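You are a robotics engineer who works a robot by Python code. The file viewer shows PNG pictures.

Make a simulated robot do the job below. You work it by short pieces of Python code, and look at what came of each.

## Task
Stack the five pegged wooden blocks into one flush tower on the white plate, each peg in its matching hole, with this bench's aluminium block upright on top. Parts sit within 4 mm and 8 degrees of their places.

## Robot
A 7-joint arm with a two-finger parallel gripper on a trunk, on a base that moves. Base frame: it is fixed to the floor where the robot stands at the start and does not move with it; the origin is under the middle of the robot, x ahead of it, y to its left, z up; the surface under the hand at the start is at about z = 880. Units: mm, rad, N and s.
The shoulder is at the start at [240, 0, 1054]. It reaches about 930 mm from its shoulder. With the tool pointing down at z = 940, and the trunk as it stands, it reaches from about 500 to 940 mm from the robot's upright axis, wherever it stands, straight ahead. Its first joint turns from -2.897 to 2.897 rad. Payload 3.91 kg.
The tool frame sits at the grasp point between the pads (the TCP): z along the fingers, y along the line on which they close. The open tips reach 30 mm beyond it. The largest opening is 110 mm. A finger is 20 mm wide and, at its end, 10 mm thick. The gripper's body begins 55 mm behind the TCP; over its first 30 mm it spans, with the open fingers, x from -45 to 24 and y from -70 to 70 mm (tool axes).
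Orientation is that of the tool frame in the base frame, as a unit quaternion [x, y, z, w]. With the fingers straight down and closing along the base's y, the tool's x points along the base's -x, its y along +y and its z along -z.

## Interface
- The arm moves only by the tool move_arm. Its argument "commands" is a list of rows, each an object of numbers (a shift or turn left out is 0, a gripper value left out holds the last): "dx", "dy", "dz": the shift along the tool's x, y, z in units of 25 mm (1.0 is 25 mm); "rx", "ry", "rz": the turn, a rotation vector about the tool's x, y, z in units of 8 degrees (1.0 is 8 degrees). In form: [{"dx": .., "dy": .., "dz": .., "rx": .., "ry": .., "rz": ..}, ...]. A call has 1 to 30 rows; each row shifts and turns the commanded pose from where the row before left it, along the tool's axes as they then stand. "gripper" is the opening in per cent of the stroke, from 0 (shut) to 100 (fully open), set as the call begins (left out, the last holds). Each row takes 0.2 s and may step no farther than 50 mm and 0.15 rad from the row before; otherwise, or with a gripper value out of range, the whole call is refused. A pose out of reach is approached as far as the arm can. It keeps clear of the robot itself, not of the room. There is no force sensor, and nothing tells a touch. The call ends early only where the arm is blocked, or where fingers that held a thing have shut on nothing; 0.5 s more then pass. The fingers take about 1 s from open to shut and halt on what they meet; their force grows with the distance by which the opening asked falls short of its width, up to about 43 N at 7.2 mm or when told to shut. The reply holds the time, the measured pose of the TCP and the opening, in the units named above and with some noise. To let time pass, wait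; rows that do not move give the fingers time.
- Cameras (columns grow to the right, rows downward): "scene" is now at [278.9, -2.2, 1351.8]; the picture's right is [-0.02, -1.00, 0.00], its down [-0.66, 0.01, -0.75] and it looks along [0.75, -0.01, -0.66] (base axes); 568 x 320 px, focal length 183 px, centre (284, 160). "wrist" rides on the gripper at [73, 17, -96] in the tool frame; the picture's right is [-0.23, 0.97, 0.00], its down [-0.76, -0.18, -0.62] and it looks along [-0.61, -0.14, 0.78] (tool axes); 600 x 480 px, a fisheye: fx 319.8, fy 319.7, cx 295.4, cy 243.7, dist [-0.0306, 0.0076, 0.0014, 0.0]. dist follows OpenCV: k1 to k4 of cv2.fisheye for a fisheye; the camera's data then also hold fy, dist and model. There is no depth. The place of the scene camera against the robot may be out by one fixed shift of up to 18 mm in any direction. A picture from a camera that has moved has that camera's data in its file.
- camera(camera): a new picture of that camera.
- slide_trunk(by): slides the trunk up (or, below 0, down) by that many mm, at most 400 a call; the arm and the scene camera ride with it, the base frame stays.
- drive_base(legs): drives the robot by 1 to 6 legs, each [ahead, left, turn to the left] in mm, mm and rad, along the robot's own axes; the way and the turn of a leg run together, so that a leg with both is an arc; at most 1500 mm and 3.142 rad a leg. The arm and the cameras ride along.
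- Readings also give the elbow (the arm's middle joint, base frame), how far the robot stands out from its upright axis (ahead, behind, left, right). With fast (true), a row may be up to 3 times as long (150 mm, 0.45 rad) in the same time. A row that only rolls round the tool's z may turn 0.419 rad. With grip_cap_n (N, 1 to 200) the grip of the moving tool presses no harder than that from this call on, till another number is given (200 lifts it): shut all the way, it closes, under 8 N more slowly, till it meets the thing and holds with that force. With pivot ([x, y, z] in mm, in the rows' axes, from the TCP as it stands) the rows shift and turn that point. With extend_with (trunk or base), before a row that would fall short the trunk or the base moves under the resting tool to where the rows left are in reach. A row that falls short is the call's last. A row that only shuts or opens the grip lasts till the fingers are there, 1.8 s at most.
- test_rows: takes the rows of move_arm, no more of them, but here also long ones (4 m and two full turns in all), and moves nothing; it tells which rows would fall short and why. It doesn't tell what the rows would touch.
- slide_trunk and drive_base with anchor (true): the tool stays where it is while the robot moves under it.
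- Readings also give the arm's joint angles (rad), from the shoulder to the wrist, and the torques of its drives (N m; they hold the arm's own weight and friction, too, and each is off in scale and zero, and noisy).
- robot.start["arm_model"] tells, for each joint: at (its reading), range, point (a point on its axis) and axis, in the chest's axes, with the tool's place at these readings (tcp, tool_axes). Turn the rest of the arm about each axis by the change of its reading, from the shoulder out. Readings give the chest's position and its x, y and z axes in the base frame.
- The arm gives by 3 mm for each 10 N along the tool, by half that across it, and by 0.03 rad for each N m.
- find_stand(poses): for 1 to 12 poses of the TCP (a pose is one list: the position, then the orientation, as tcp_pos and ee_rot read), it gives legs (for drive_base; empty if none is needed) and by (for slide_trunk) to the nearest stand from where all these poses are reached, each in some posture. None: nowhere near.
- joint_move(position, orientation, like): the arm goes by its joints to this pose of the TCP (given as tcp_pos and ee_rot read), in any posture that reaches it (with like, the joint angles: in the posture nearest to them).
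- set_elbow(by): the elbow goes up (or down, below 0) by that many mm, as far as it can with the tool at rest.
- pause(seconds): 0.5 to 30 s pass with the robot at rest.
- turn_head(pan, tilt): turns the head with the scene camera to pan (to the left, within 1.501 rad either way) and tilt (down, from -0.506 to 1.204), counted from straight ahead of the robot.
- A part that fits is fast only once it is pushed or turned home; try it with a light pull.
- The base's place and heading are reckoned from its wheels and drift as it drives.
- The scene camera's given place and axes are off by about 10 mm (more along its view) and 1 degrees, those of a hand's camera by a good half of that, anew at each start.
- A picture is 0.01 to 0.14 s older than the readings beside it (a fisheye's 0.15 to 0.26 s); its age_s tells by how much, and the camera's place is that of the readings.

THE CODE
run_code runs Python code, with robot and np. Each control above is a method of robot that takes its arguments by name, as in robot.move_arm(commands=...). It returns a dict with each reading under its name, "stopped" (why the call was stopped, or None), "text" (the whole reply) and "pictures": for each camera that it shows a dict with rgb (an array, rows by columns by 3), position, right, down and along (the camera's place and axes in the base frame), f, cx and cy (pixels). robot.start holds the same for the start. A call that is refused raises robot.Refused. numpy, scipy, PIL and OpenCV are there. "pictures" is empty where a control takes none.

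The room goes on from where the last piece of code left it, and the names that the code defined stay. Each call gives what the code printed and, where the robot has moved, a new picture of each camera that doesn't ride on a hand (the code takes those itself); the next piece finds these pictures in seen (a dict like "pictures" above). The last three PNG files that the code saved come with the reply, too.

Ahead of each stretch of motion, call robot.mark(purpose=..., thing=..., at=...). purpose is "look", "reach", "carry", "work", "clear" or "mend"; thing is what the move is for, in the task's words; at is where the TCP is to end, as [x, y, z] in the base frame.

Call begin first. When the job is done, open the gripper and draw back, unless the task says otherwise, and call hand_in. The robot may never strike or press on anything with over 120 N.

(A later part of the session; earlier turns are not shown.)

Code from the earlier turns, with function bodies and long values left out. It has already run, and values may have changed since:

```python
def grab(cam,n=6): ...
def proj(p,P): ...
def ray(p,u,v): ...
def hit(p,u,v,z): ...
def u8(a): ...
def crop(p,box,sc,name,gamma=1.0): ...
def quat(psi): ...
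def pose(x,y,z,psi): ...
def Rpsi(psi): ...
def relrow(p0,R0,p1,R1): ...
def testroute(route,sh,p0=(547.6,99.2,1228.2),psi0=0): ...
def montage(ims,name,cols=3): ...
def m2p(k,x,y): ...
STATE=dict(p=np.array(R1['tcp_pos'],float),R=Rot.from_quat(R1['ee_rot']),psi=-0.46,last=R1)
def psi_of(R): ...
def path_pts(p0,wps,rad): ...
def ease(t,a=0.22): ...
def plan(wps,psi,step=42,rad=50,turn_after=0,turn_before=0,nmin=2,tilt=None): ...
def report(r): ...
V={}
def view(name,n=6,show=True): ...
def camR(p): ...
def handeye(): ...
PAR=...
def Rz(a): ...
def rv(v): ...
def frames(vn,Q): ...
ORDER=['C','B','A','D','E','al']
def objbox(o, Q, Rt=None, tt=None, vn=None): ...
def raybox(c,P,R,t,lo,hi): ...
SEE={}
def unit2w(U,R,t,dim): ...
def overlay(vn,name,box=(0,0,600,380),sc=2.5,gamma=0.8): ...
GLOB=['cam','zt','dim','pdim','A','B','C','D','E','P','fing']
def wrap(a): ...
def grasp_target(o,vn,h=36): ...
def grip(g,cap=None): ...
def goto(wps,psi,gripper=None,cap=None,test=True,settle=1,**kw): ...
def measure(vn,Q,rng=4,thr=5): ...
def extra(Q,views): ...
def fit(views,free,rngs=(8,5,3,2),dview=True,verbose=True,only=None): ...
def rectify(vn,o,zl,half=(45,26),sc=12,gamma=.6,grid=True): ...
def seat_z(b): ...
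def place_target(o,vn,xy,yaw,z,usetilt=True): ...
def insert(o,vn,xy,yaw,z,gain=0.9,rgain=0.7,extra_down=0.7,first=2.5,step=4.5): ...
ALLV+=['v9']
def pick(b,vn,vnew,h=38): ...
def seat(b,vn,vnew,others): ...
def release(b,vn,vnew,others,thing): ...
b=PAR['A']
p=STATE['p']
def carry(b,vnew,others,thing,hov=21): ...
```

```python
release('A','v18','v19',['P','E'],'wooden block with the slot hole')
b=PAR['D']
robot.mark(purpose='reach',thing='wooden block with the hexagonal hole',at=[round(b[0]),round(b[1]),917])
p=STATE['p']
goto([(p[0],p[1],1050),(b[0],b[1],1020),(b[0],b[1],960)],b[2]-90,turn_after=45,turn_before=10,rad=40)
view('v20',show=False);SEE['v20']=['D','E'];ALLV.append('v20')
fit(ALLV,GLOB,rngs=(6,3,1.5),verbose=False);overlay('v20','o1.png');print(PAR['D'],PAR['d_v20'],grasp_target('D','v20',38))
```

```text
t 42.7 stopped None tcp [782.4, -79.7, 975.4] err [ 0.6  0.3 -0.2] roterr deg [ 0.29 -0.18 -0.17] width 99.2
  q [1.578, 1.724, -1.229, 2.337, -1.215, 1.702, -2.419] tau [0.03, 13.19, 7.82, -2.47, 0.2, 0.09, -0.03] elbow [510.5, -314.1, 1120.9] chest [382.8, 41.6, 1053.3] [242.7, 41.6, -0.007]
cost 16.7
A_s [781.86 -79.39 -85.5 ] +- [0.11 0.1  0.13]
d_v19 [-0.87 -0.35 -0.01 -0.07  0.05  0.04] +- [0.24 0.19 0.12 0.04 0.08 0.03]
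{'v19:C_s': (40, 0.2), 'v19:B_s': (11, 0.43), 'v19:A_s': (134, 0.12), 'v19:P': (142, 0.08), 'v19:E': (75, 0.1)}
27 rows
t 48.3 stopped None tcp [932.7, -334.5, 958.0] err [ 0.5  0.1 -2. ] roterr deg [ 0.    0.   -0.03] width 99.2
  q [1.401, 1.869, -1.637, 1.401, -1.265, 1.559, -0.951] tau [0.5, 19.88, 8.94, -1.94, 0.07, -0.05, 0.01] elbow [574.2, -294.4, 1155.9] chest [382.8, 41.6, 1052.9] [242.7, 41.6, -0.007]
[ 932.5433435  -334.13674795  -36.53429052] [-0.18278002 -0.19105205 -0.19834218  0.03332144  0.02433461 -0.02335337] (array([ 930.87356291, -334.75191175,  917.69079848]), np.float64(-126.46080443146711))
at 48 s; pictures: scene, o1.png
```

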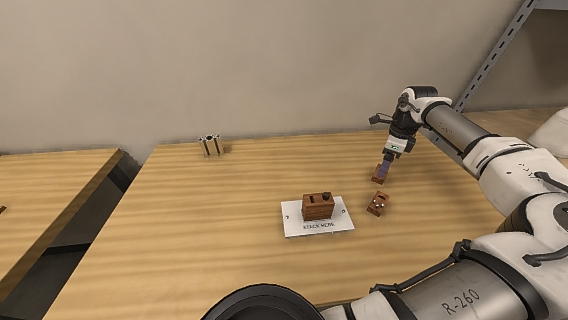

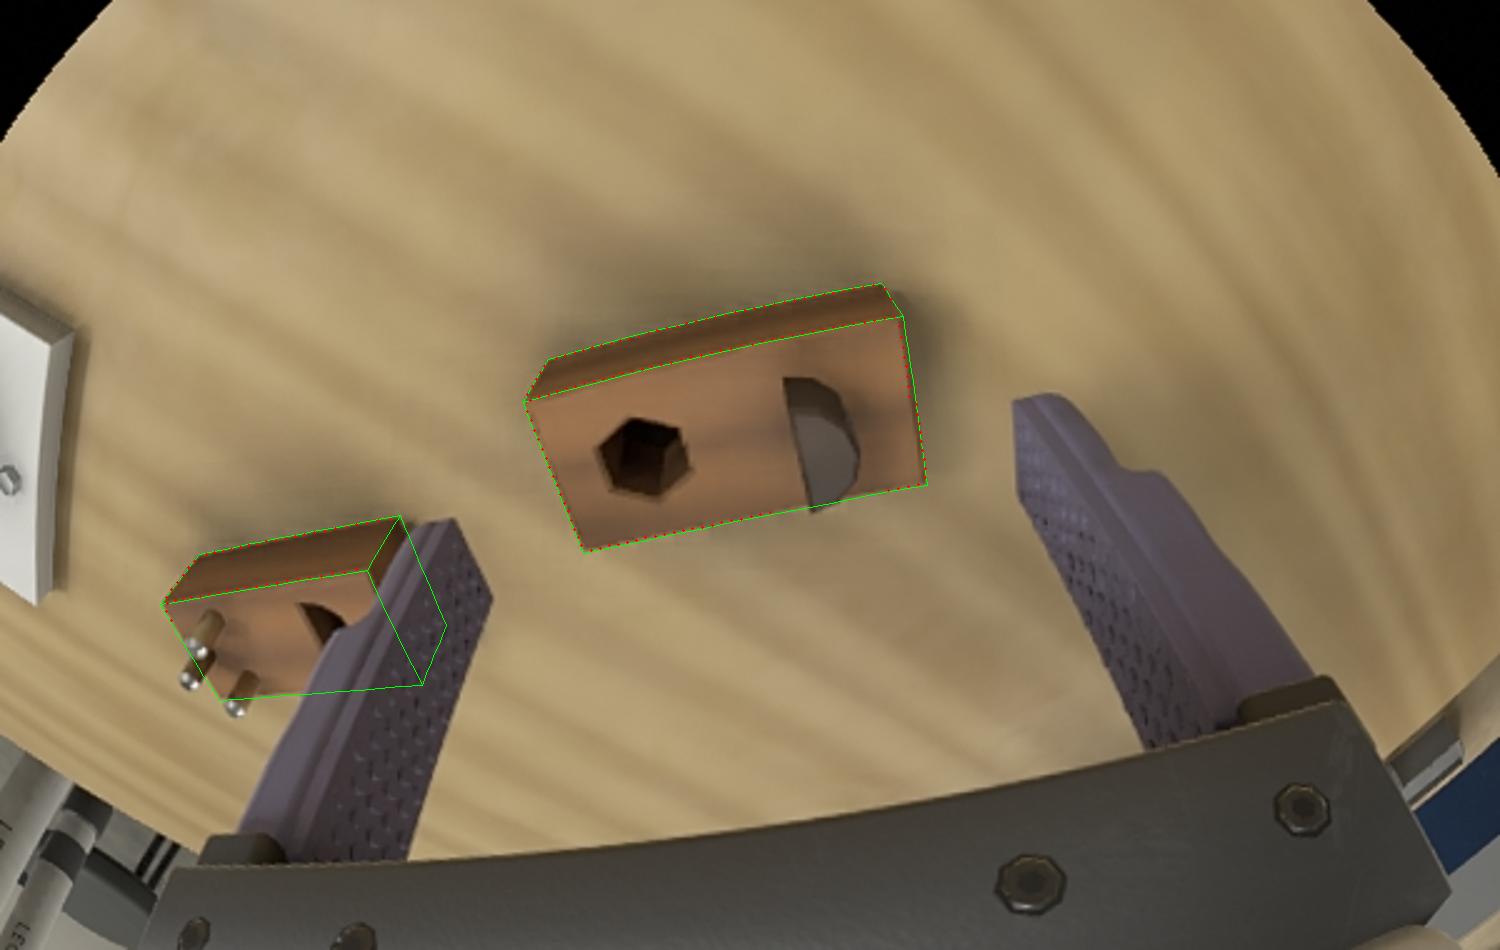

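```python
pick('D','v20','v21')
carry('D','v22',['P','E'],'wooden block with the hexagonal hole')
```

```text
3 rows
t 49.2 stopped None tcp [932.0, -334.5, 914.9] err [ 0.9  0.2 -2.8] roterr deg [ 0.    0.   -0.15] width 99.2
  q [1.408, 1.819, -1.681, 1.435, -1.311, 1.499, -0.935] tau [0.85, 19.65, 9.23, -1.45, 0.06, -0.03, 0.0] elbow [570.3, -300.0, 1137.6] chest [382.8, 41.6, 1053.0] [242.8, 41.6, -0.007]
t 50.6 stopped None tcp [932.0, -334.6, 914.9] err [ 0.9  0.1 -2.8] roterr deg [ 0.26  0.   -0.2 ] width 74.8
  q [1.408, 1.817, -1.679, 1.431, -1.307, 1.501, -0.939] tau [0.27, 20.15, 8.93, -1.5, 0.07, -0.06, 0.04] elbow [571.8, -299.6, 1137.5] chest [382.7, 41.6, 1053.0] [242.7, 41.6, -0.007]
cost 2.1
D_h [ -0.21  -0.02  90.07 -37.47   0.26  -0.29] +- [0.08 0.1  0.12 0.14 0.18 0.14]
d_v21 [ 0.    0.    0.16  0.02  0.01 -0.  ] +- [0.6  0.6  0.26 0.11 0.11 0.15]
{'v21:D_h': (143, 0.07)}
27 rows
t 56.1 stopped None tcp [782.7, -79.9, 1023.7] err [ 0.  -0.1 -1.1] roterr deg [ 0.11  0.   -0.03] width 74.8
  q [1.567, 1.782, -1.119, 2.272, -1.11, 1.763, -2.426] tau [-0.01, 12.42, 7.55, -3.26, 0.11, 0.02, -0.06] elbow [512.9, -308.2, 1142.1] chest [382.8, 41.6, 1053.8] [242.7, 41.6, -0.007]
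cost 184.6
cam [ 0.92 -0.68  7.99  0.26  0.02  0.19] +- [0.2  0.49 0.74 0.05 0.06 0.05]
zt [878.88] +- [0.83]
dim [75.96 37.86 24.79] +- [0.11 0.06 0.06]
pdim [188.97 109.1   12.05] +- [0.27 0.17 0.18]
A [ 726.57  202.55 -117.55] +- [0.36 0.37 0.18]
B [871.56 350.62   5.3 ] +- [0.37 0.45 0.14]
C [986.55 197.42 115.1 ] +- [0.31 0.32 0.11]
D [ 932.57 -334.15  -36.53] +- [0.41 0.45 0.14]
E [ 811.72 -275.75  137.73] +- [0.37 0.39 0.11]
P [780.79 -80.07  94.49] +- [0.28 0.24 0.07]
fing [ 0.42  9.77 29.97] +- [0.31 0.4  0.5 ]
C_h [ -0.07  -0.11 -89.97 -38.81   0.15   0.02] +- [0.27 0.11 0.1  0.81 0.14 0.11]
C_s [781.51 -79.8  -85.02] +- [0.28 0.24 0.09]
B_h [ -1.19  -0.27  90.19 -36.69  -0.13  -0.33] +- [0.27 0.12 0.12 0.81 0.16 0.13]
B_s [781.84 -79.9   94.98] +- [0.28 0.24 0.13]
A_h [  0.6   -0.16 -90.06 -38.06  -0.11  -0.11] +- [0.27 0.12 0.12 0.81 0.16 0.12]
A_s [782.17 -79.38 -85.43] +- [0.29 0.24 0.14]
D_h [ -0.2   -0.04  90.08 -37.5    0.28  -0.29] +- [0.27 0.12 0.12 0.81 0.16 0.12]
d_v16 [-0.   -0.    0.14  0.01 -0.   -0.  ] +- [0.6  0.6  0.29 0.11 0.11 0.15]
d_v17 [ 0.72 -0.02  0.38 -0.03 -0.04  0.16] +- [0.32 0.28 0.23 0.06 0.08 0.05]
d_v19 [-0.8  -0.38 -0.05 -0.04 -0.    0.04] +- [0.28 0.25 0.21 0.05 0.07 0.05]
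d_v20 [-0.17 -0.22 -0.23  0.03  0.02 -0.03] +- [0.49 0.5  0.28 0.1  0.09 0.08]
d_v21 [ 0.    0.    0.19  0.02  0.01 -0.  ] +- [0.6  0.6  0.29 0.11 0.11 0.15]
d_v22 [-0.56  0.52  0.32 -0.04  0.05  0.11] +- [0.33 0.29 0.24 0.06 0.08 0.05]
{'v21:D_h': (143, 0.08), 'v22:D_h': (144, 0.07), 'v22:C_s': (31, 0.19), 'v22:B_s': (5, 0.27), 'v22:A_s': (48, 0.1), 'v22:P': (126, 0.1), 'v22:E': (72, 0.13)}
block at [781.24 -79.46 986.73] to go [  0.94   0.07 -21.42] turn [-0.26  0.25  0.06]
at 56 s; pictures: scene, o1.png
```

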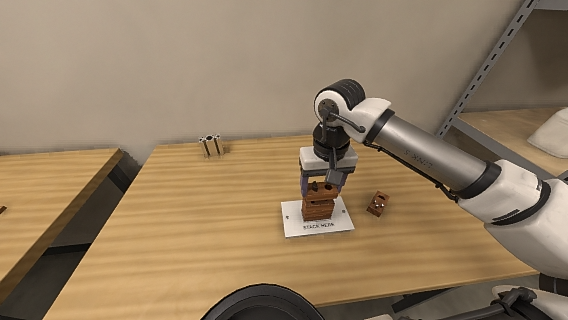

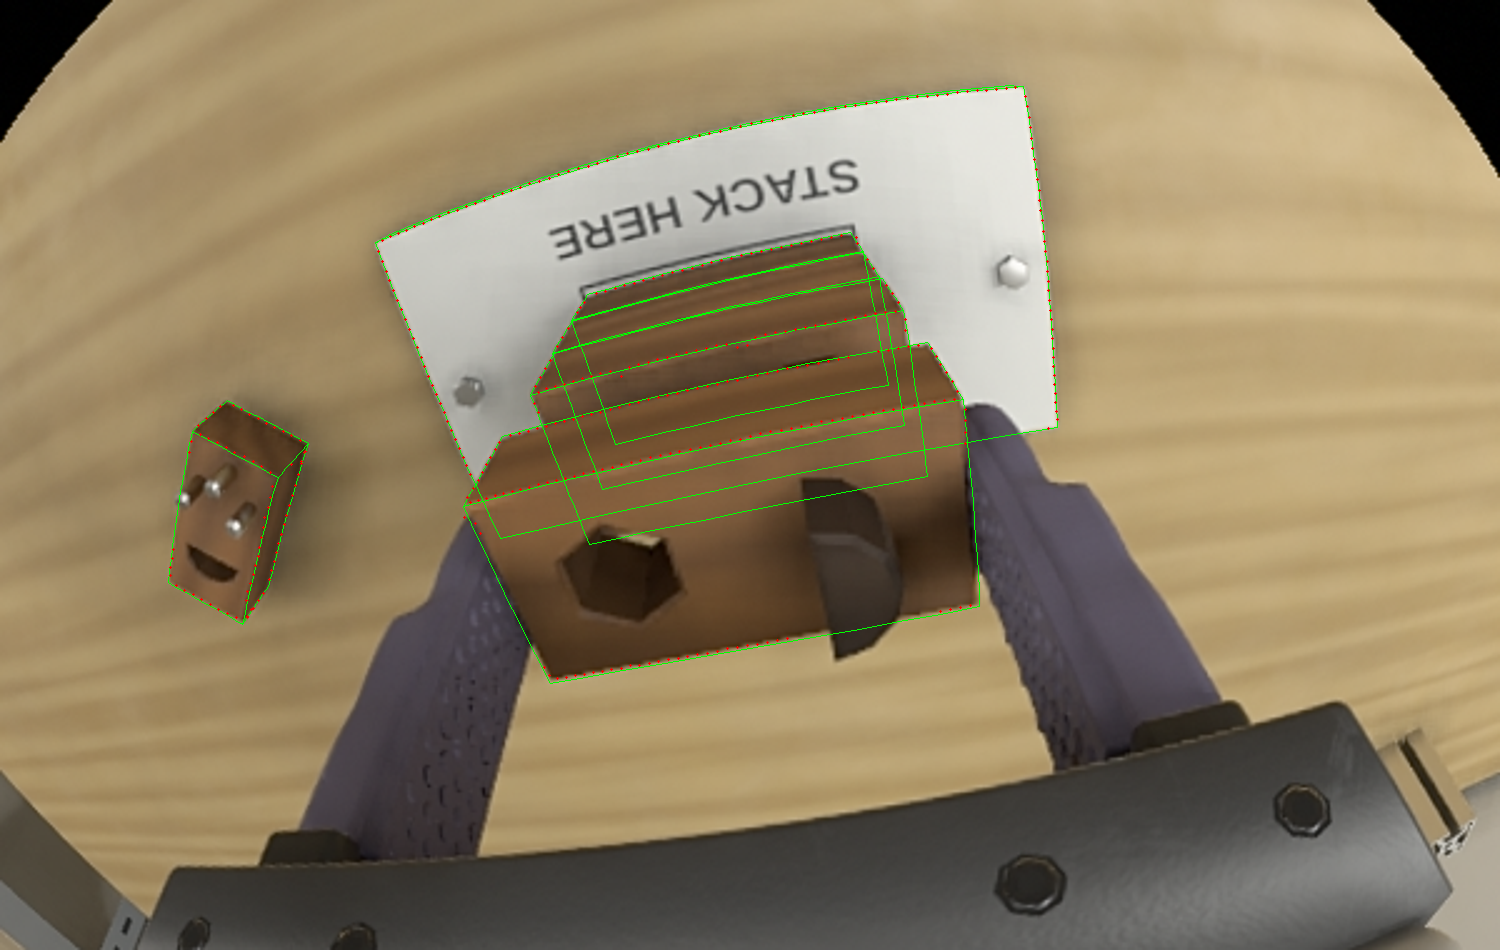

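```python
def seat(b,vn,vnew,others,bias=(-0.5,-0.2)):
    k=ORDER.index(b);lo=PAR[ORDER[k-1]+'_s'];o=b+'_h'
    insert(o,vn,lo[:2]+bias,lo[2]+180,seat_z(b),extra_down=0.9,first=3.5)
    view(vnew,show=False);PAR[o+'2']=PAR[o].copy();SEE[vnew]=[o+'2']+[x+'_s' for x in ORDER[:k]]+others
    fit([vnew],[o+'2'],rngs=(5,2,1.5));overlay(vnew,'o1.png')
    place_target(o+'2',vnew,lo[:2],lo[2]+180,seat_z(b))
seat('D','v22','v23',['P','E'])
```

```text
block at [781.24 -79.46 986.73] to go [  0.44  -0.13 -21.42] turn [-0.26  0.25  0.06]
t 57.6 stopped None tcp [782.6, -79.8, 1003.1] err [-0.6 -0.1  0.6] roterr deg [ 0.18 -0.18 -0.07] width 74.8
  q [1.569, 1.754, -1.164, 2.302, -1.159, 1.74, -2.417] tau [0.07, 11.53, 5.44, -1.67, 0.1, 0.0, -0.03] elbow [513.2, -308.5, 1133.1] chest [381.6, 42.6, 1054.7] [242.7, 41.7, -0.007]
cost 11.4
D_h2 [ -0.18  -0.05  90.01 -37.59   0.24  -0.26] +- [0.19 0.11 0.3  0.21 0.42 0.27]
d_v23 [ 0.75 -0.29 -0.53 -0.01 -0.04  0.08] +- [0.29 0.2  0.15 0.05 0.08 0.03]
{'v23:D_h2': (103, 0.07), 'v23:C_s': (34, 0.17), 'v23:B_s': (7, 0.18), 'v23:A_s': (10, 0.34), 'v23:P': (137, 0.08), 'v23:E': (74, 0.13)}
block at [782.19 -79.79 965.59] to go [-0.02  0.41 -0.28] turn [-0.1   0.37  0.17]
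at 58 s; pictures: scene, o1.png
```

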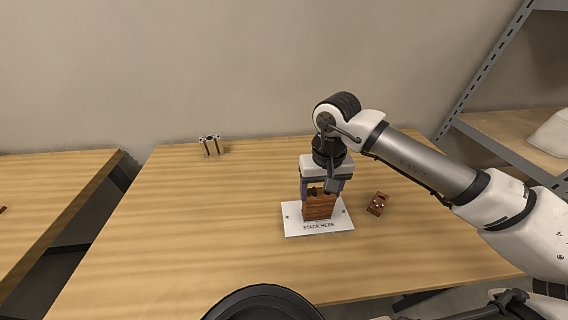

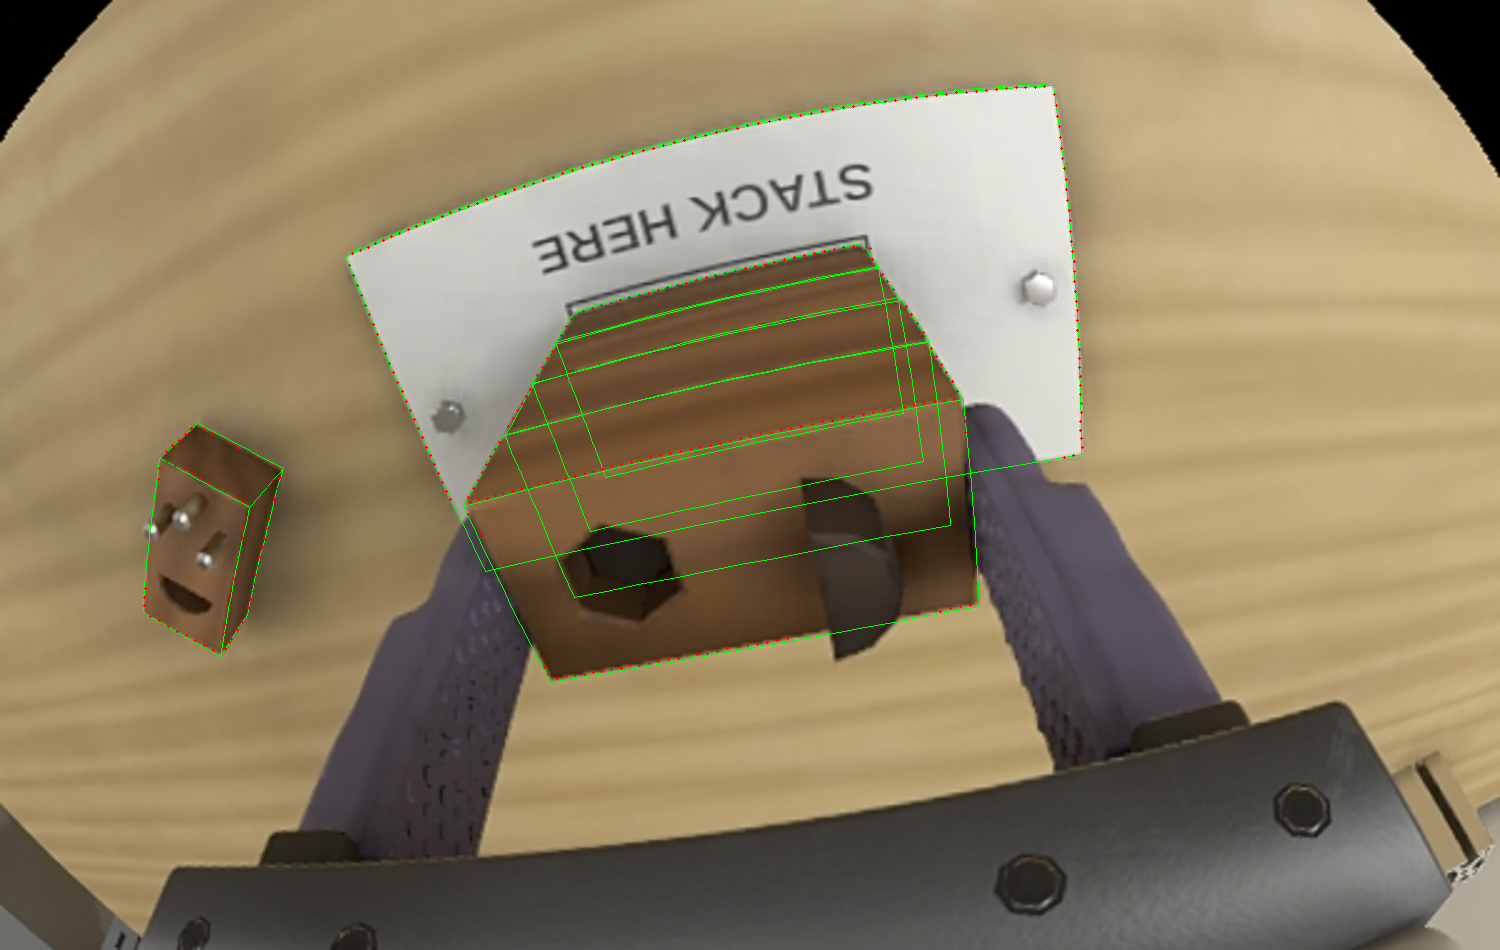

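```python
release('D','v23','v24',['P','E'],'wooden block with the hexagonal hole')
b=PAR['E']
robot.mark(purpose='reach',thing='wooden block with the half-round hole',at=[round(b[0]),round(b[1]),917])
p=STATE['p']
goto([(p[0],p[1],1075),(b[0],b[1],1055),(b[0],b[1],962)],b[2]-270,turn_after=40,turn_before=0,rad=45)
view('v25',show=False);SEE['v25']=['E','P'];ALLV.append('v25')
fit(ALLV,GLOB,rngs=(5,1.5),verbose=False);overlay('v25','o1.png');print(PAR['E'],PAR['d_v25'],grasp_target('E','v25',38))
```

```text
t 58.6 stopped None tcp [783.1, -79.9, 999.8] err [-0.1 -0.2 -2.7] roterr deg [ 0.18 -0.18 -0.07] width 98.9
  q [1.569, 1.751, -1.169, 2.307, -1.164, 1.737, -2.417] tau [0.61, 12.43, 7.77, -2.5, 0.1, -0.01, -0.02] elbow [515.1, -308.2, 1132.7] chest [382.1, 42.4, 1054.3] [242.7, 41.6, -0.007]
cost 14.8
D_s [782.47 -79.66  94.44] +- [0.13 0.1  0.12]
d_v24 [-0.38  0.3   0.27 -0.09  0.05  0.1 ] +- [0.24 0.18 0.13 0.04 0.07 0.03]
{'v24:C_s': (34, 0.11), 'v24:B_s': (7, 0.22), 'v24:A_s': (11, 0.06), 'v24:D_s': (135, 0.09), 'v24:P': (129, 0.09), 'v24:E': (73, 0.13)}
26 rows
t 64.2 stopped None tcp [811.1, -276.5, 961.0] err [-0.6 -0.8 -1. ] roterr deg [ 0.    0.   -0.08] width 98.9
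  q [1.761, 1.902, -1.504, 1.922, -1.236, 1.518, -0.674] tau [0.19, 15.72, 8.86, -2.38, 0.14, 0.07, -0.02] elbow [450.8, -299.6, 1172.7] chest [382.1, 42.5, 1054.8] [242.7, 41.6, -0.007]
[ 811.86327592 -275.84162694  137.75195298] [-0.5477747   0.51299669  1.24533446 -0.00889625 -0.01602624  0.19531388] (array([ 810.76440502, -276.25657806,  917.90755611]), np.float64(-132.23782012480495))
at 64 s; pictures: scene, o1.png
```

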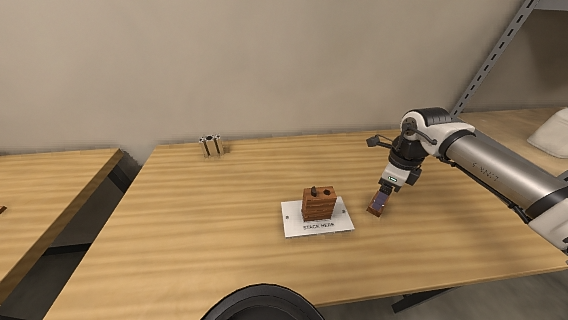

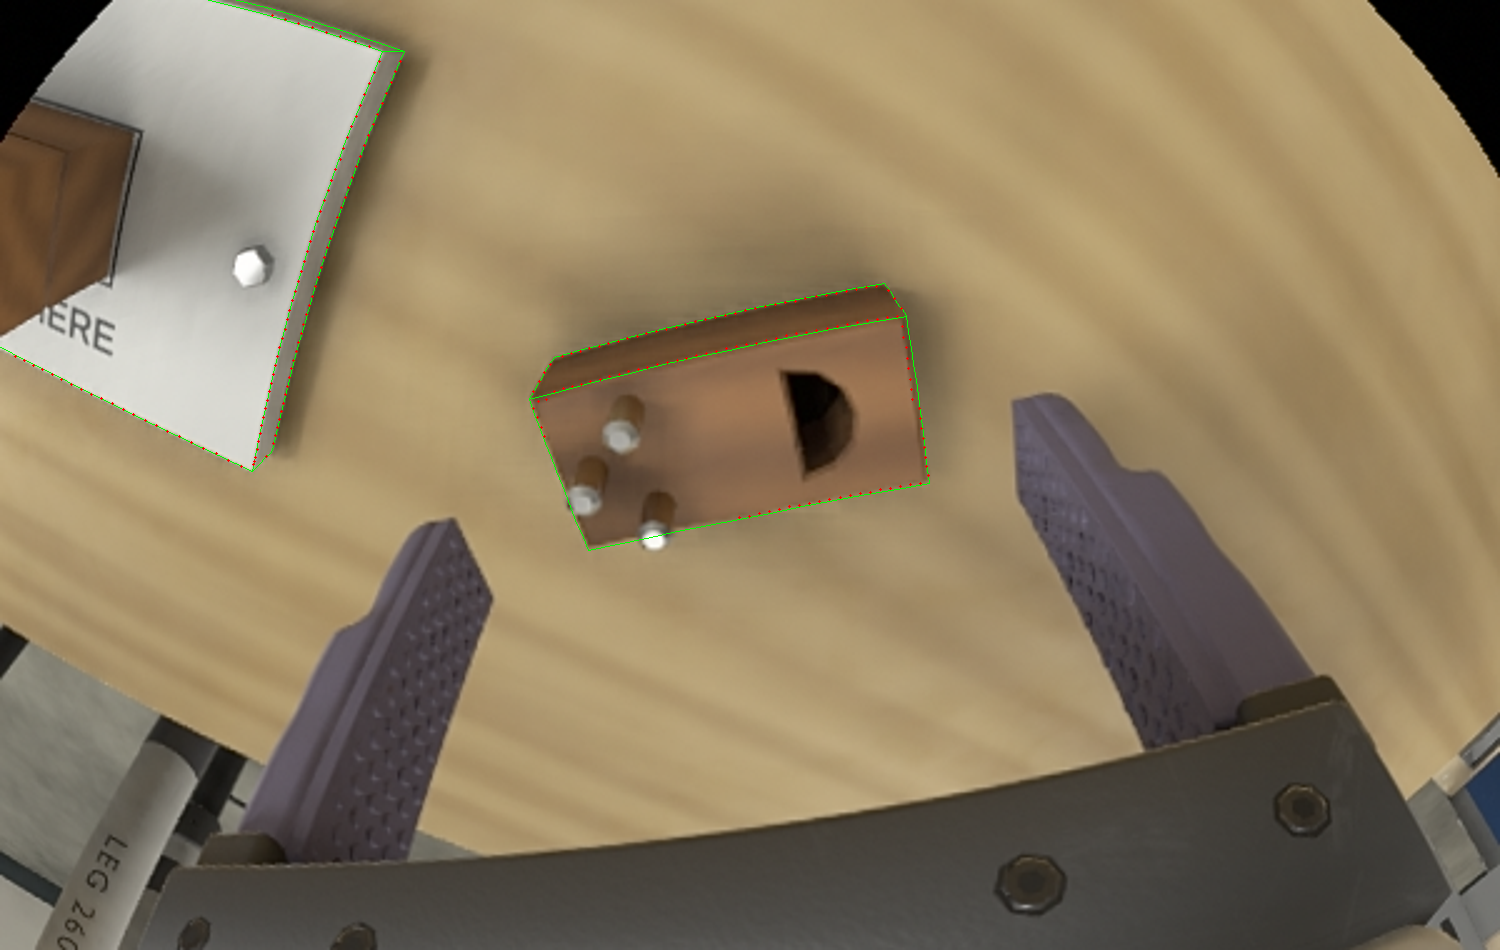

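```python
pick('E','v25','v26')
carry('E','v27',['P'],'wooden block with the half-round hole')
```

```text
3 rows
t 65.1 stopped None tcp [810.5, -275.8, 917.8] err [-0.5  0.4 -0.1] roterr deg [ 0.1   0.05 -0.12] width 98.9
  q [1.754, 1.852, -1.581, 1.955, -1.311, 1.459, -0.654] tau [0.6, 15.07, 9.1, -1.53, 0.05, -0.08, -0.03] elbow [451.4, -304.5, 1152.8] chest [382.1, 42.4, 1054.8] [242.7, 41.6, -0.007]
t 66.5 stopped None tcp [810.4, -275.8, 917.8] err [-0.6  0.4 -0.1] roterr deg [ 0.    0.   -0.12] width 74.7
  q [1.756, 1.852, -1.581, 1.955, -1.311, 1.459, -0.654] tau [0.45, 15.37, 9.35, -1.9, 0.09, -0.03, 0.01] elbow [451.4, -304.5, 1152.8] chest [382.0, 42.5, 1054.8] [242.7, 41.6, -0.007]
cost 3.1
E_h [  0.9   -0.19 -89.86 -39.01   0.27  -0.08] +- [0.09 0.1  0.13 0.16 0.19 0.15]
d_v26 [ 0.    0.   -0.74  0.04 -0.06 -0.  ] +- [0.6  0.6  0.27 0.11 0.11 0.15]
{'v26:E_h': (134, 0.08)}
29 rows
t 72.4 stopped None tcp [781.6, -80.5, 1050.2] err [-0.3 -0.2 -0.7] roterr deg [ 0.   -0.11 -0.1 ] width 74.7
  q [1.59, 1.861, -1.08, 2.236, -1.035, 1.747, -2.457] tau [0.23, 12.33, 7.54, -3.26, 0.19, -0.01, 0.06] elbow [503.5, -299.4, 1172.2] chest [382.1, 42.5, 1054.2] [242.7, 41.6, -0.007]
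cost 225.5
cam [ 0.78 -0.73  8.13  0.29  0.06  0.15] +- [0.18 0.48 0.7  0.05 0.06 0.04]
zt [878.64] +- [0.8]
dim [76.   37.85 24.88] +- [0.1  0.06 0.05]
pdim [189.23 109.28  11.77] +- [0.23 0.14 0.11]
A [ 726.61  202.5  -117.5 ] +- [0.35 0.35 0.18]
B [871.46 350.7    5.35] +- [0.36 0.42 0.14]
C [986.58 197.54 115.12] +- [0.31 0.32 0.11]
D [ 932.75 -334.14  -36.5 ] +- [0.36 0.4  0.14]
E [ 811.89 -275.84  137.75] +- [0.29 0.32 0.09]
P [781.   -80.32  94.52] +- [0.23 0.21 0.06]
fing [ 0.34  9.67 29.97] +- [0.29 0.39 0.5 ]
C_h [ -0.05  -0.18 -89.92 -39.11   0.15  -0.  ] +- [0.23 0.11 0.1  0.79 0.14 0.11]
C_s [781.7  -80.04 -84.94] +- [0.23 0.21 0.09]
B_h [ -1.18  -0.33  90.24 -36.98  -0.12  -0.35] +- [0.23 0.11 0.12 0.79 0.16 0.13]
B_s [782.   -80.12  95.04] +- [0.24 0.2  0.13]
A_h [  0.62  -0.23 -90.02 -38.36  -0.12  -0.12] +- [0.23 0.11 0.12 0.79 0.16 0.12]
A_s [782.29 -79.66 -85.41] +- [0.24 0.21 0.13]
D_h [ -0.19  -0.11  90.13 -37.8    0.28  -0.31] +- [0.23 0.11 0.12 0.79 0.16 0.12]
D_s [782.58 -79.96  94.47] +- [0.26 0.21 0.13]
E_h [  0.88  -0.21 -89.86 -39.     0.24  -0.09] +- [0.24 0.11 0.12 0.79 0.17 0.13]
d_v21 [0.   0.   0.24 0.02 0.01 0.  ] +- [0.6  0.6  0.28 0.11 0.11 0.15]
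d_v22 [-0.46  0.32  0.25 -0.03  0.03  0.08] +- [0.31 0.27 0.22 0.06 0.08 0.05]
d_v24 [-0.31  0.05  0.23 -0.06  0.03  0.08] +- [0.27 0.23 0.19 0.05 0.07 0.05]
d_v25 [-0.54  0.51  1.29 -0.01 -0.01  0.19] +- [0.41 0.41 0.24 0.09 0.09 0.06]
d_v26 [ 0.    0.   -0.67  0.03 -0.07  0.  ] +- [0.6  0.6  0.28 0.11 0.11 0.15]
d_v27 [-0.36  0.2  -0.28 -0.04  0.05  0.02] +- [0.33 0.3  0.25 0.06 0.07 0.07]
{'v26:E_h': (134, 0.07), 'v27:E_h': (126, 0.1), 'v27:C_s': (26, 0.11), 'v27:B_s': (5, 0.16), 'v27:A_s': (5, 0.04), 'v27:D_s': (48, 0.13), 'v27:P': (115, 0.09)}
block at [ 782.38  -80.03 1010.81] to go [  0.2    0.07 -20.88] turn [-0.16  0.26  0.02]
at 72 s; pictures: scene, o1.png
```

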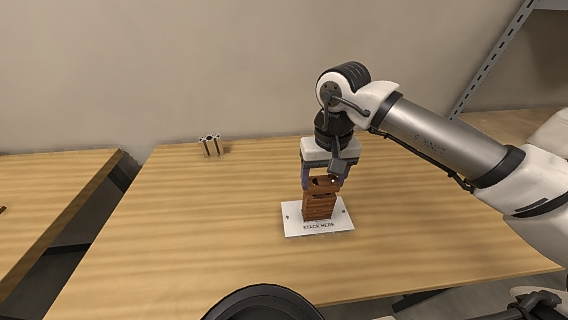

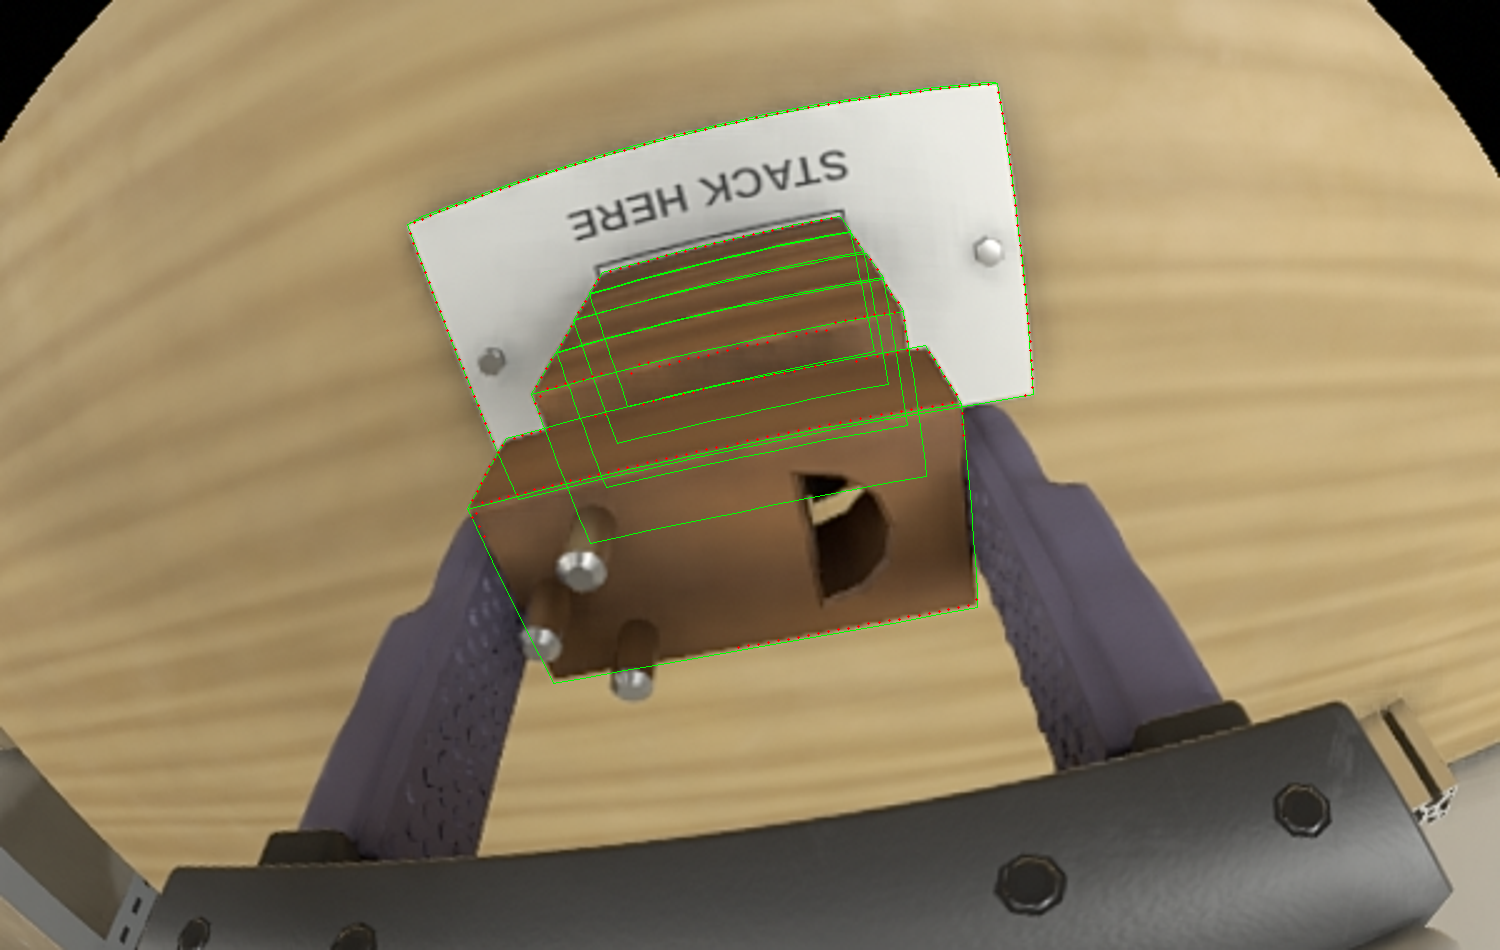

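```python
seat('E','v27','v28',['P'],bias=(-0.7,0))
montage([rectify('v25','E',0,sc=9),rectify('v25','E',16,sc=9),rectify('v27','E_h',0,sc=9),rectify('v27','E_h',16,sc=9)],'pins.png',2)
```

```text
block at [ 782.38  -80.03 1010.81] to go [ -0.5    0.07 -20.88] turn [-0.16  0.26  0.02]
t 73.9 stopped None tcp [782.1, -81.2, 1029.6] err [ 0.5 -1.1  0.5] roterr deg [-0.01  0.04  0.  ] width 74.7
  q [1.59, 1.836, -1.124, 2.265, -1.075, 1.728, -2.449] tau [0.47, 12.27, 6.99, -2.58, 0.26, -0.1, 0.01] elbow [502.7, -303.4, 1161.8] chest [381.9, 42.4, 1054.3] [242.8, 41.6, -0.007]
cost 9.1
E_h2 [  0.96  -0.25 -89.95 -39.02   0.04  -0.22] +- [0.14 0.12 0.25 0.18 0.42 0.26]
d_v28 [ 0.62  0.26  0.38  0.09 -0.01  0.11] +- [0.33 0.29 0.19 0.06 0.08 0.05]
{'v28:E_h2': (132, 0.08), 'v28:C_s': (28, 0.17), 'v28:B_s': (5, 0.08), 'v28:A_s': (7, 0.25), 'v28:D_s': (8, 0.71), 'v28:P': (123, 0.09)}
block at [782.   -80.39 991.03] to go [ 0.58  0.42 -1.11] turn [0.02 0.1  0.14]
at 74 s; pictures: scene, o1.png, pins.png
```

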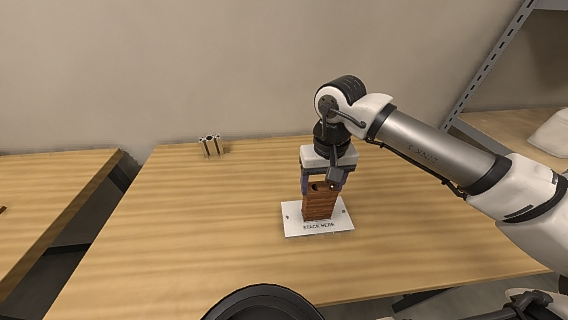

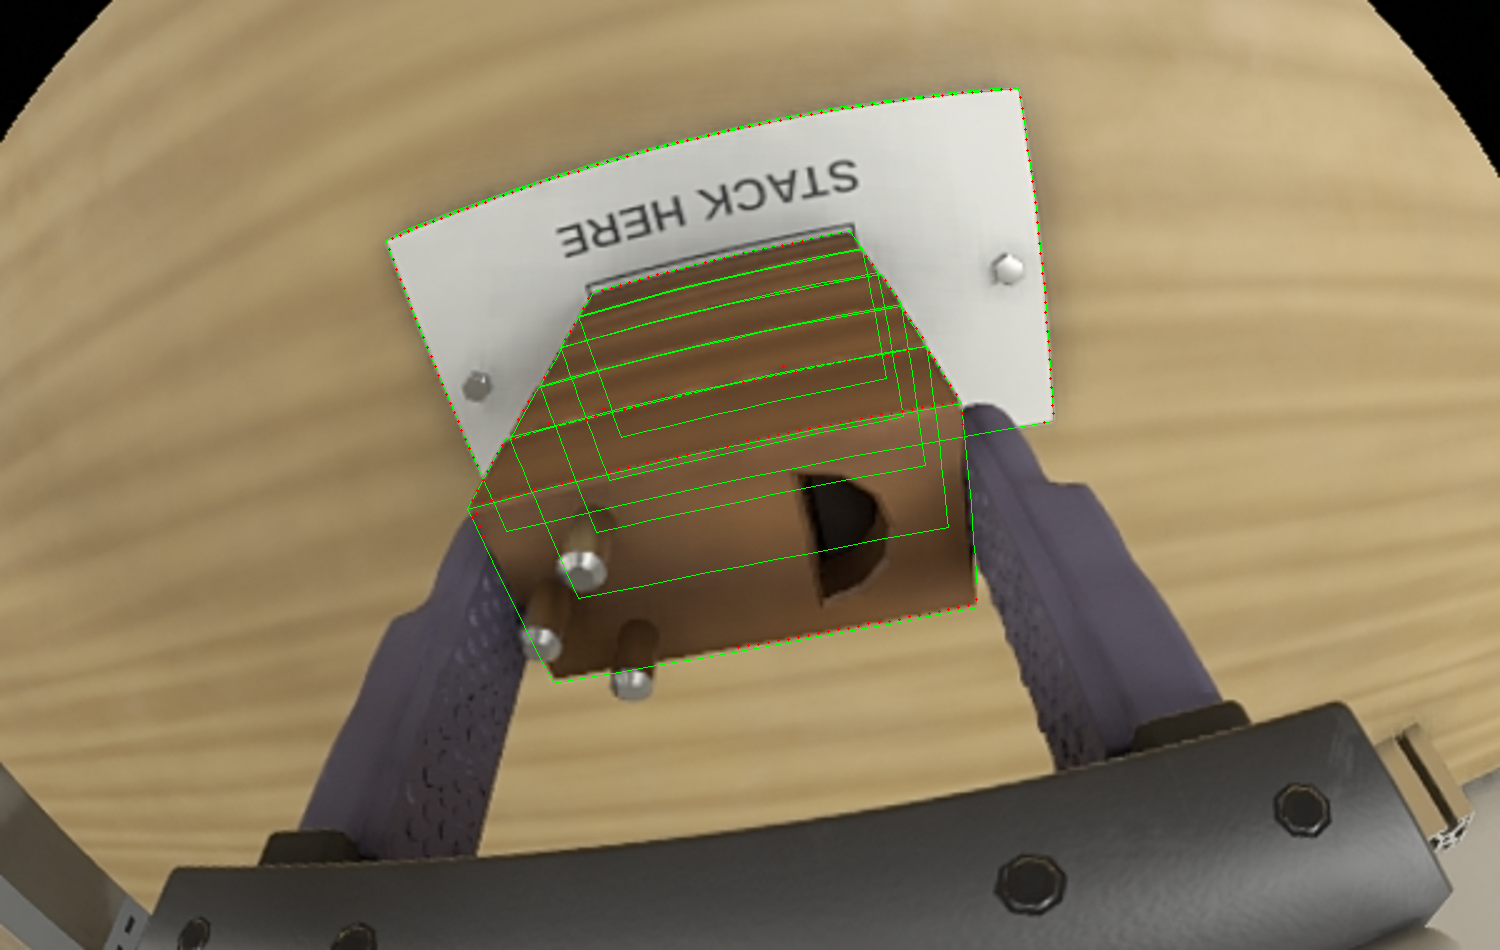

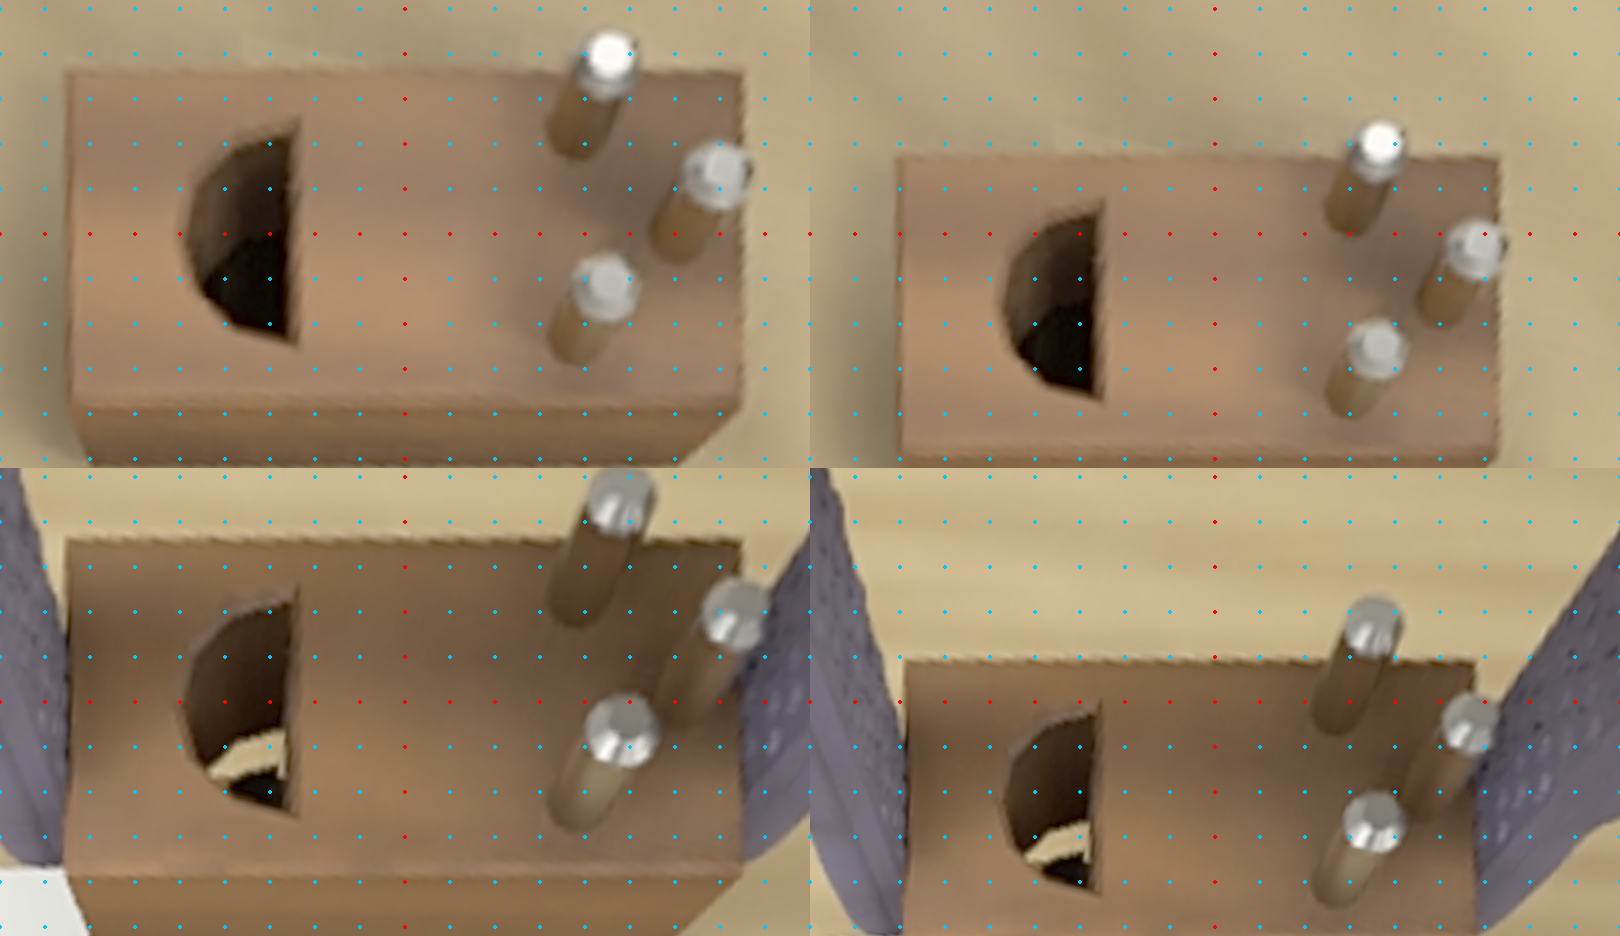

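```python
robot.mark(purpose='work',thing='wooden block with the half-round hole',at=[782,-80,1028])
r=robot.move_arm(commands=[dict(dz=2/25)]);STATE['p']=STATE['p']+STATE['R'].apply([0,0,2]);STATE['last']=r;report(r)
release('E','v28','v29',['P'],'wooden block with the half-round hole')
c,_,_=frames('v1',PAR)
for z in [950,955,960]:
    P=np.array([hit(c,*m2p(5,*q),z) for q in [(1274,950),(1562,820),(1600,920),(1322,1050)]]);e=np.roll(P,-1,0)-P
    print('al',P.round(1)[:2],P.mean(0).round(1),np.linalg.norm(e,axis=1).round(1),np.degrees(np.arctan2(e[:,1],e[:,0])).round(1))
print(hit(c,*m2p(5,1203,752),879),hit(c,*m2p(5,1455,630),879))
crop(V['v29'],(130,20,470,300),4,'a.png',0.7)
```

```text
t 74.3 stopped None tcp [782.1, -81.2, 1029.5] err [ 0.5 -1.1  2.4] roterr deg [-0.01 -0.07  0.  ] width 74.7
  q [1.59, 1.834, -1.126, 2.265, -1.077, 1.726, -2.449] tau [0.15, 10.73, 4.82, -1.35, 0.2, -0.14, -0.03] elbow [504.7, -302.6, 1162.4] chest [381.7, 42.5, 1054.4] [242.7, 41.6, -0.007]
t 75.1 stopped None tcp [780.8, -78.7, 1025.5] err [-0.8  1.4 -1.6] roterr deg [-0.01 -0.07  0.  ] width 99.0
  q [1.588, 1.833, -1.129, 2.272, -1.082, 1.721, -2.443] tau [0.46, 11.65, 7.29, -3.25, 0.16, 0.02, -0.04] elbow [504.6, -302.8, 1161.5] chest [383.7, 40.9, 1053.6] [242.7, 41.7, -0.007]
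cost 12.3
E_s [782.23 -80.12 -85.63] +- [0.16 0.13 0.16]
d_v29 [ 0.57 -0.42 -1.51 -0.06  0.05  0.02] +- [0.28 0.23 0.15 0.05 0.07 0.05]
{'v29:C_s': (28, 0.16), 'v29:B_s': (5, 0.23), 'v29:A_s': (7, 0.07), 'v29:D_s': (11, 0.52), 'v29:E_s': (114, 0.11), 'v29:P': (122, 0.09)}
al [[1082.   245.1  950. ]
 [1060.1  316.2  950. ]] [1088.8  286.8  950. ] [74.4 36.7 75.7 38.5] [ 107.1   20.3  -71.5 -161.8]
al [[1077.1  243.8  955. ]
 [1055.5  314.   955. ]] [1083.8  285.   955. ] [73.4 36.2 74.7 38. ] [ 107.1   20.3  -71.5 -161.8]
al [[1072.2  242.6  960. ]
 [1050.9  311.8  960. ]] [1078.8  283.2  960. ] [72.4 35.7 73.7 37.4] [ 107.1   20.3  -71.5 -161.8]
[1078.05561099  245.2491579   879.        ] [1054.96120778  313.76264561  879.        ]
at 75 s; pictures: scene, a.png
```

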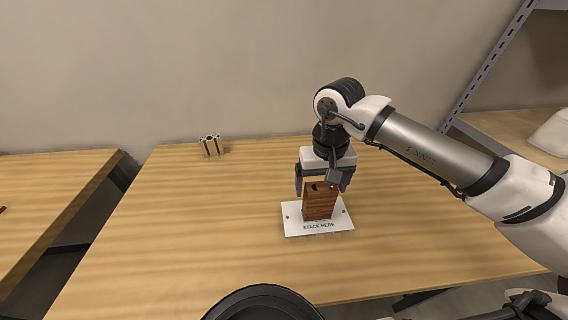

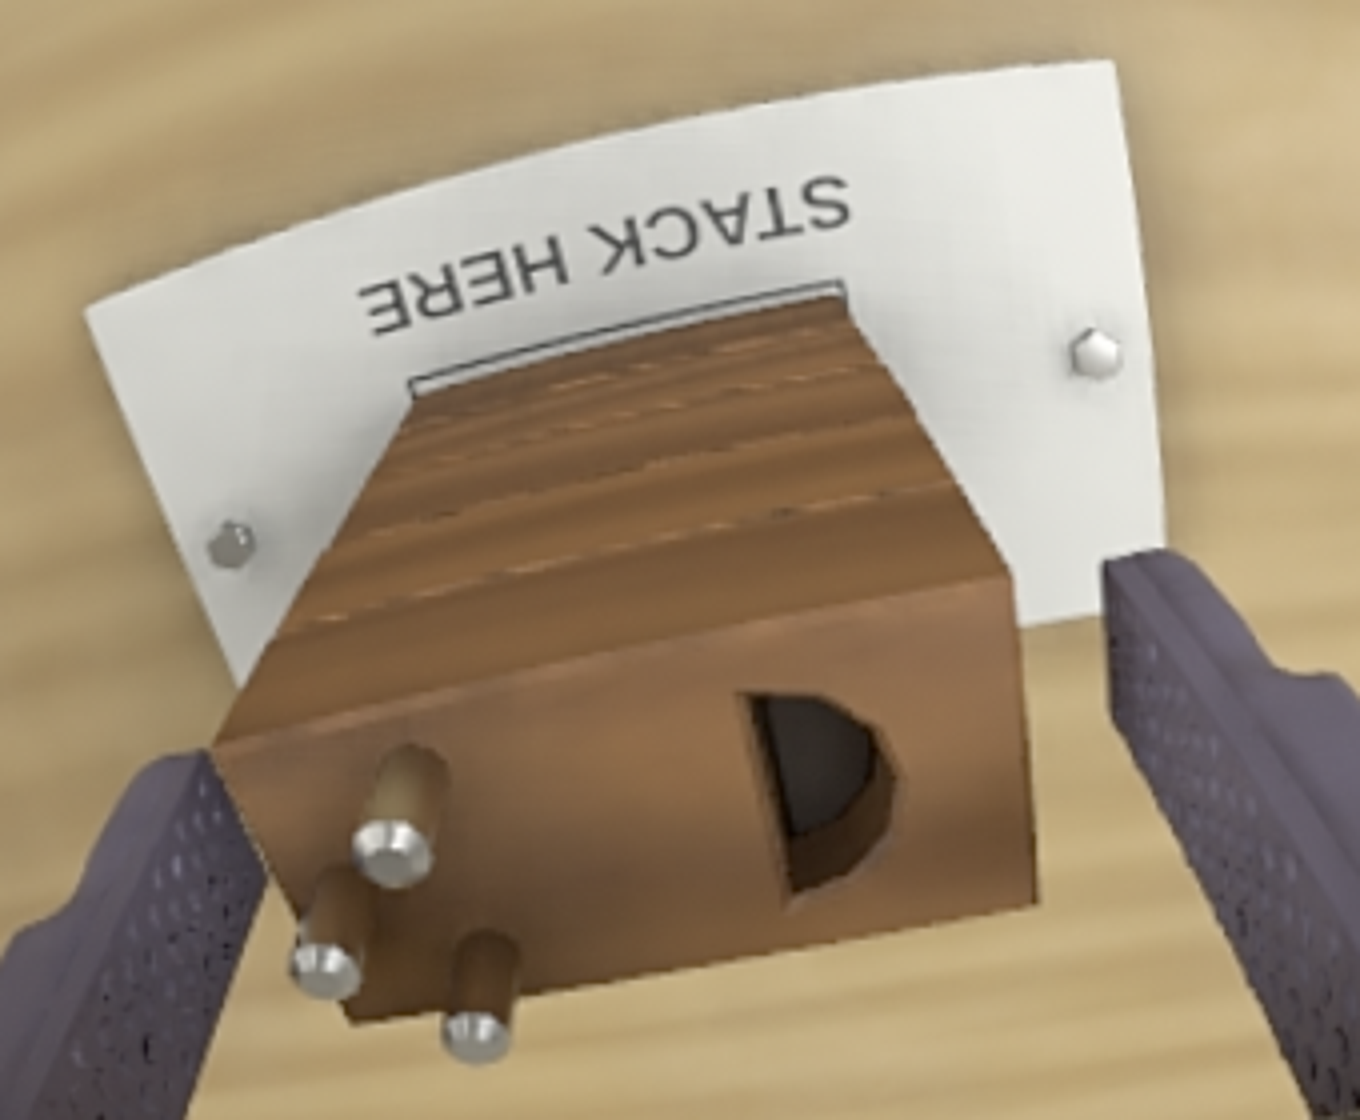

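```python
PAR['al']=np.array([1085,285,108.]);PAR['adim']=np.array([76,38,75.])
robot.mark(purpose='reach',thing='aluminium block',at=[1085,285,952])
p=STATE['p']
goto([(p[0],p[1],1110),(1085,285,1070),(1085,285,1005)],18,turn_after=45,turn_before=10,rad=40)
view('v30',show=False);SEE['v30']=['al'];overlay('v30','o1.png')
```

```text
20 rows
t 79.5 stopped None tcp [1086.1, 285.6, 1005.7] err [1.1 0.6 0.7] roterr deg [ 0.19  0.26 -0.05] width 99.0
  q [0.108, 1.84, -1.576, 0.97, -1.342, 1.716, -2.585] tau [0.87, 22.44, 7.72, -1.11, 0.21, -0.03, 0.05] elbow [831.6, 35.5, 1148.4] chest [383.1, 41.7, 1054.6] [242.7, 41.7, -0.007]
at 80 s; pictures: scene, o1.png
```

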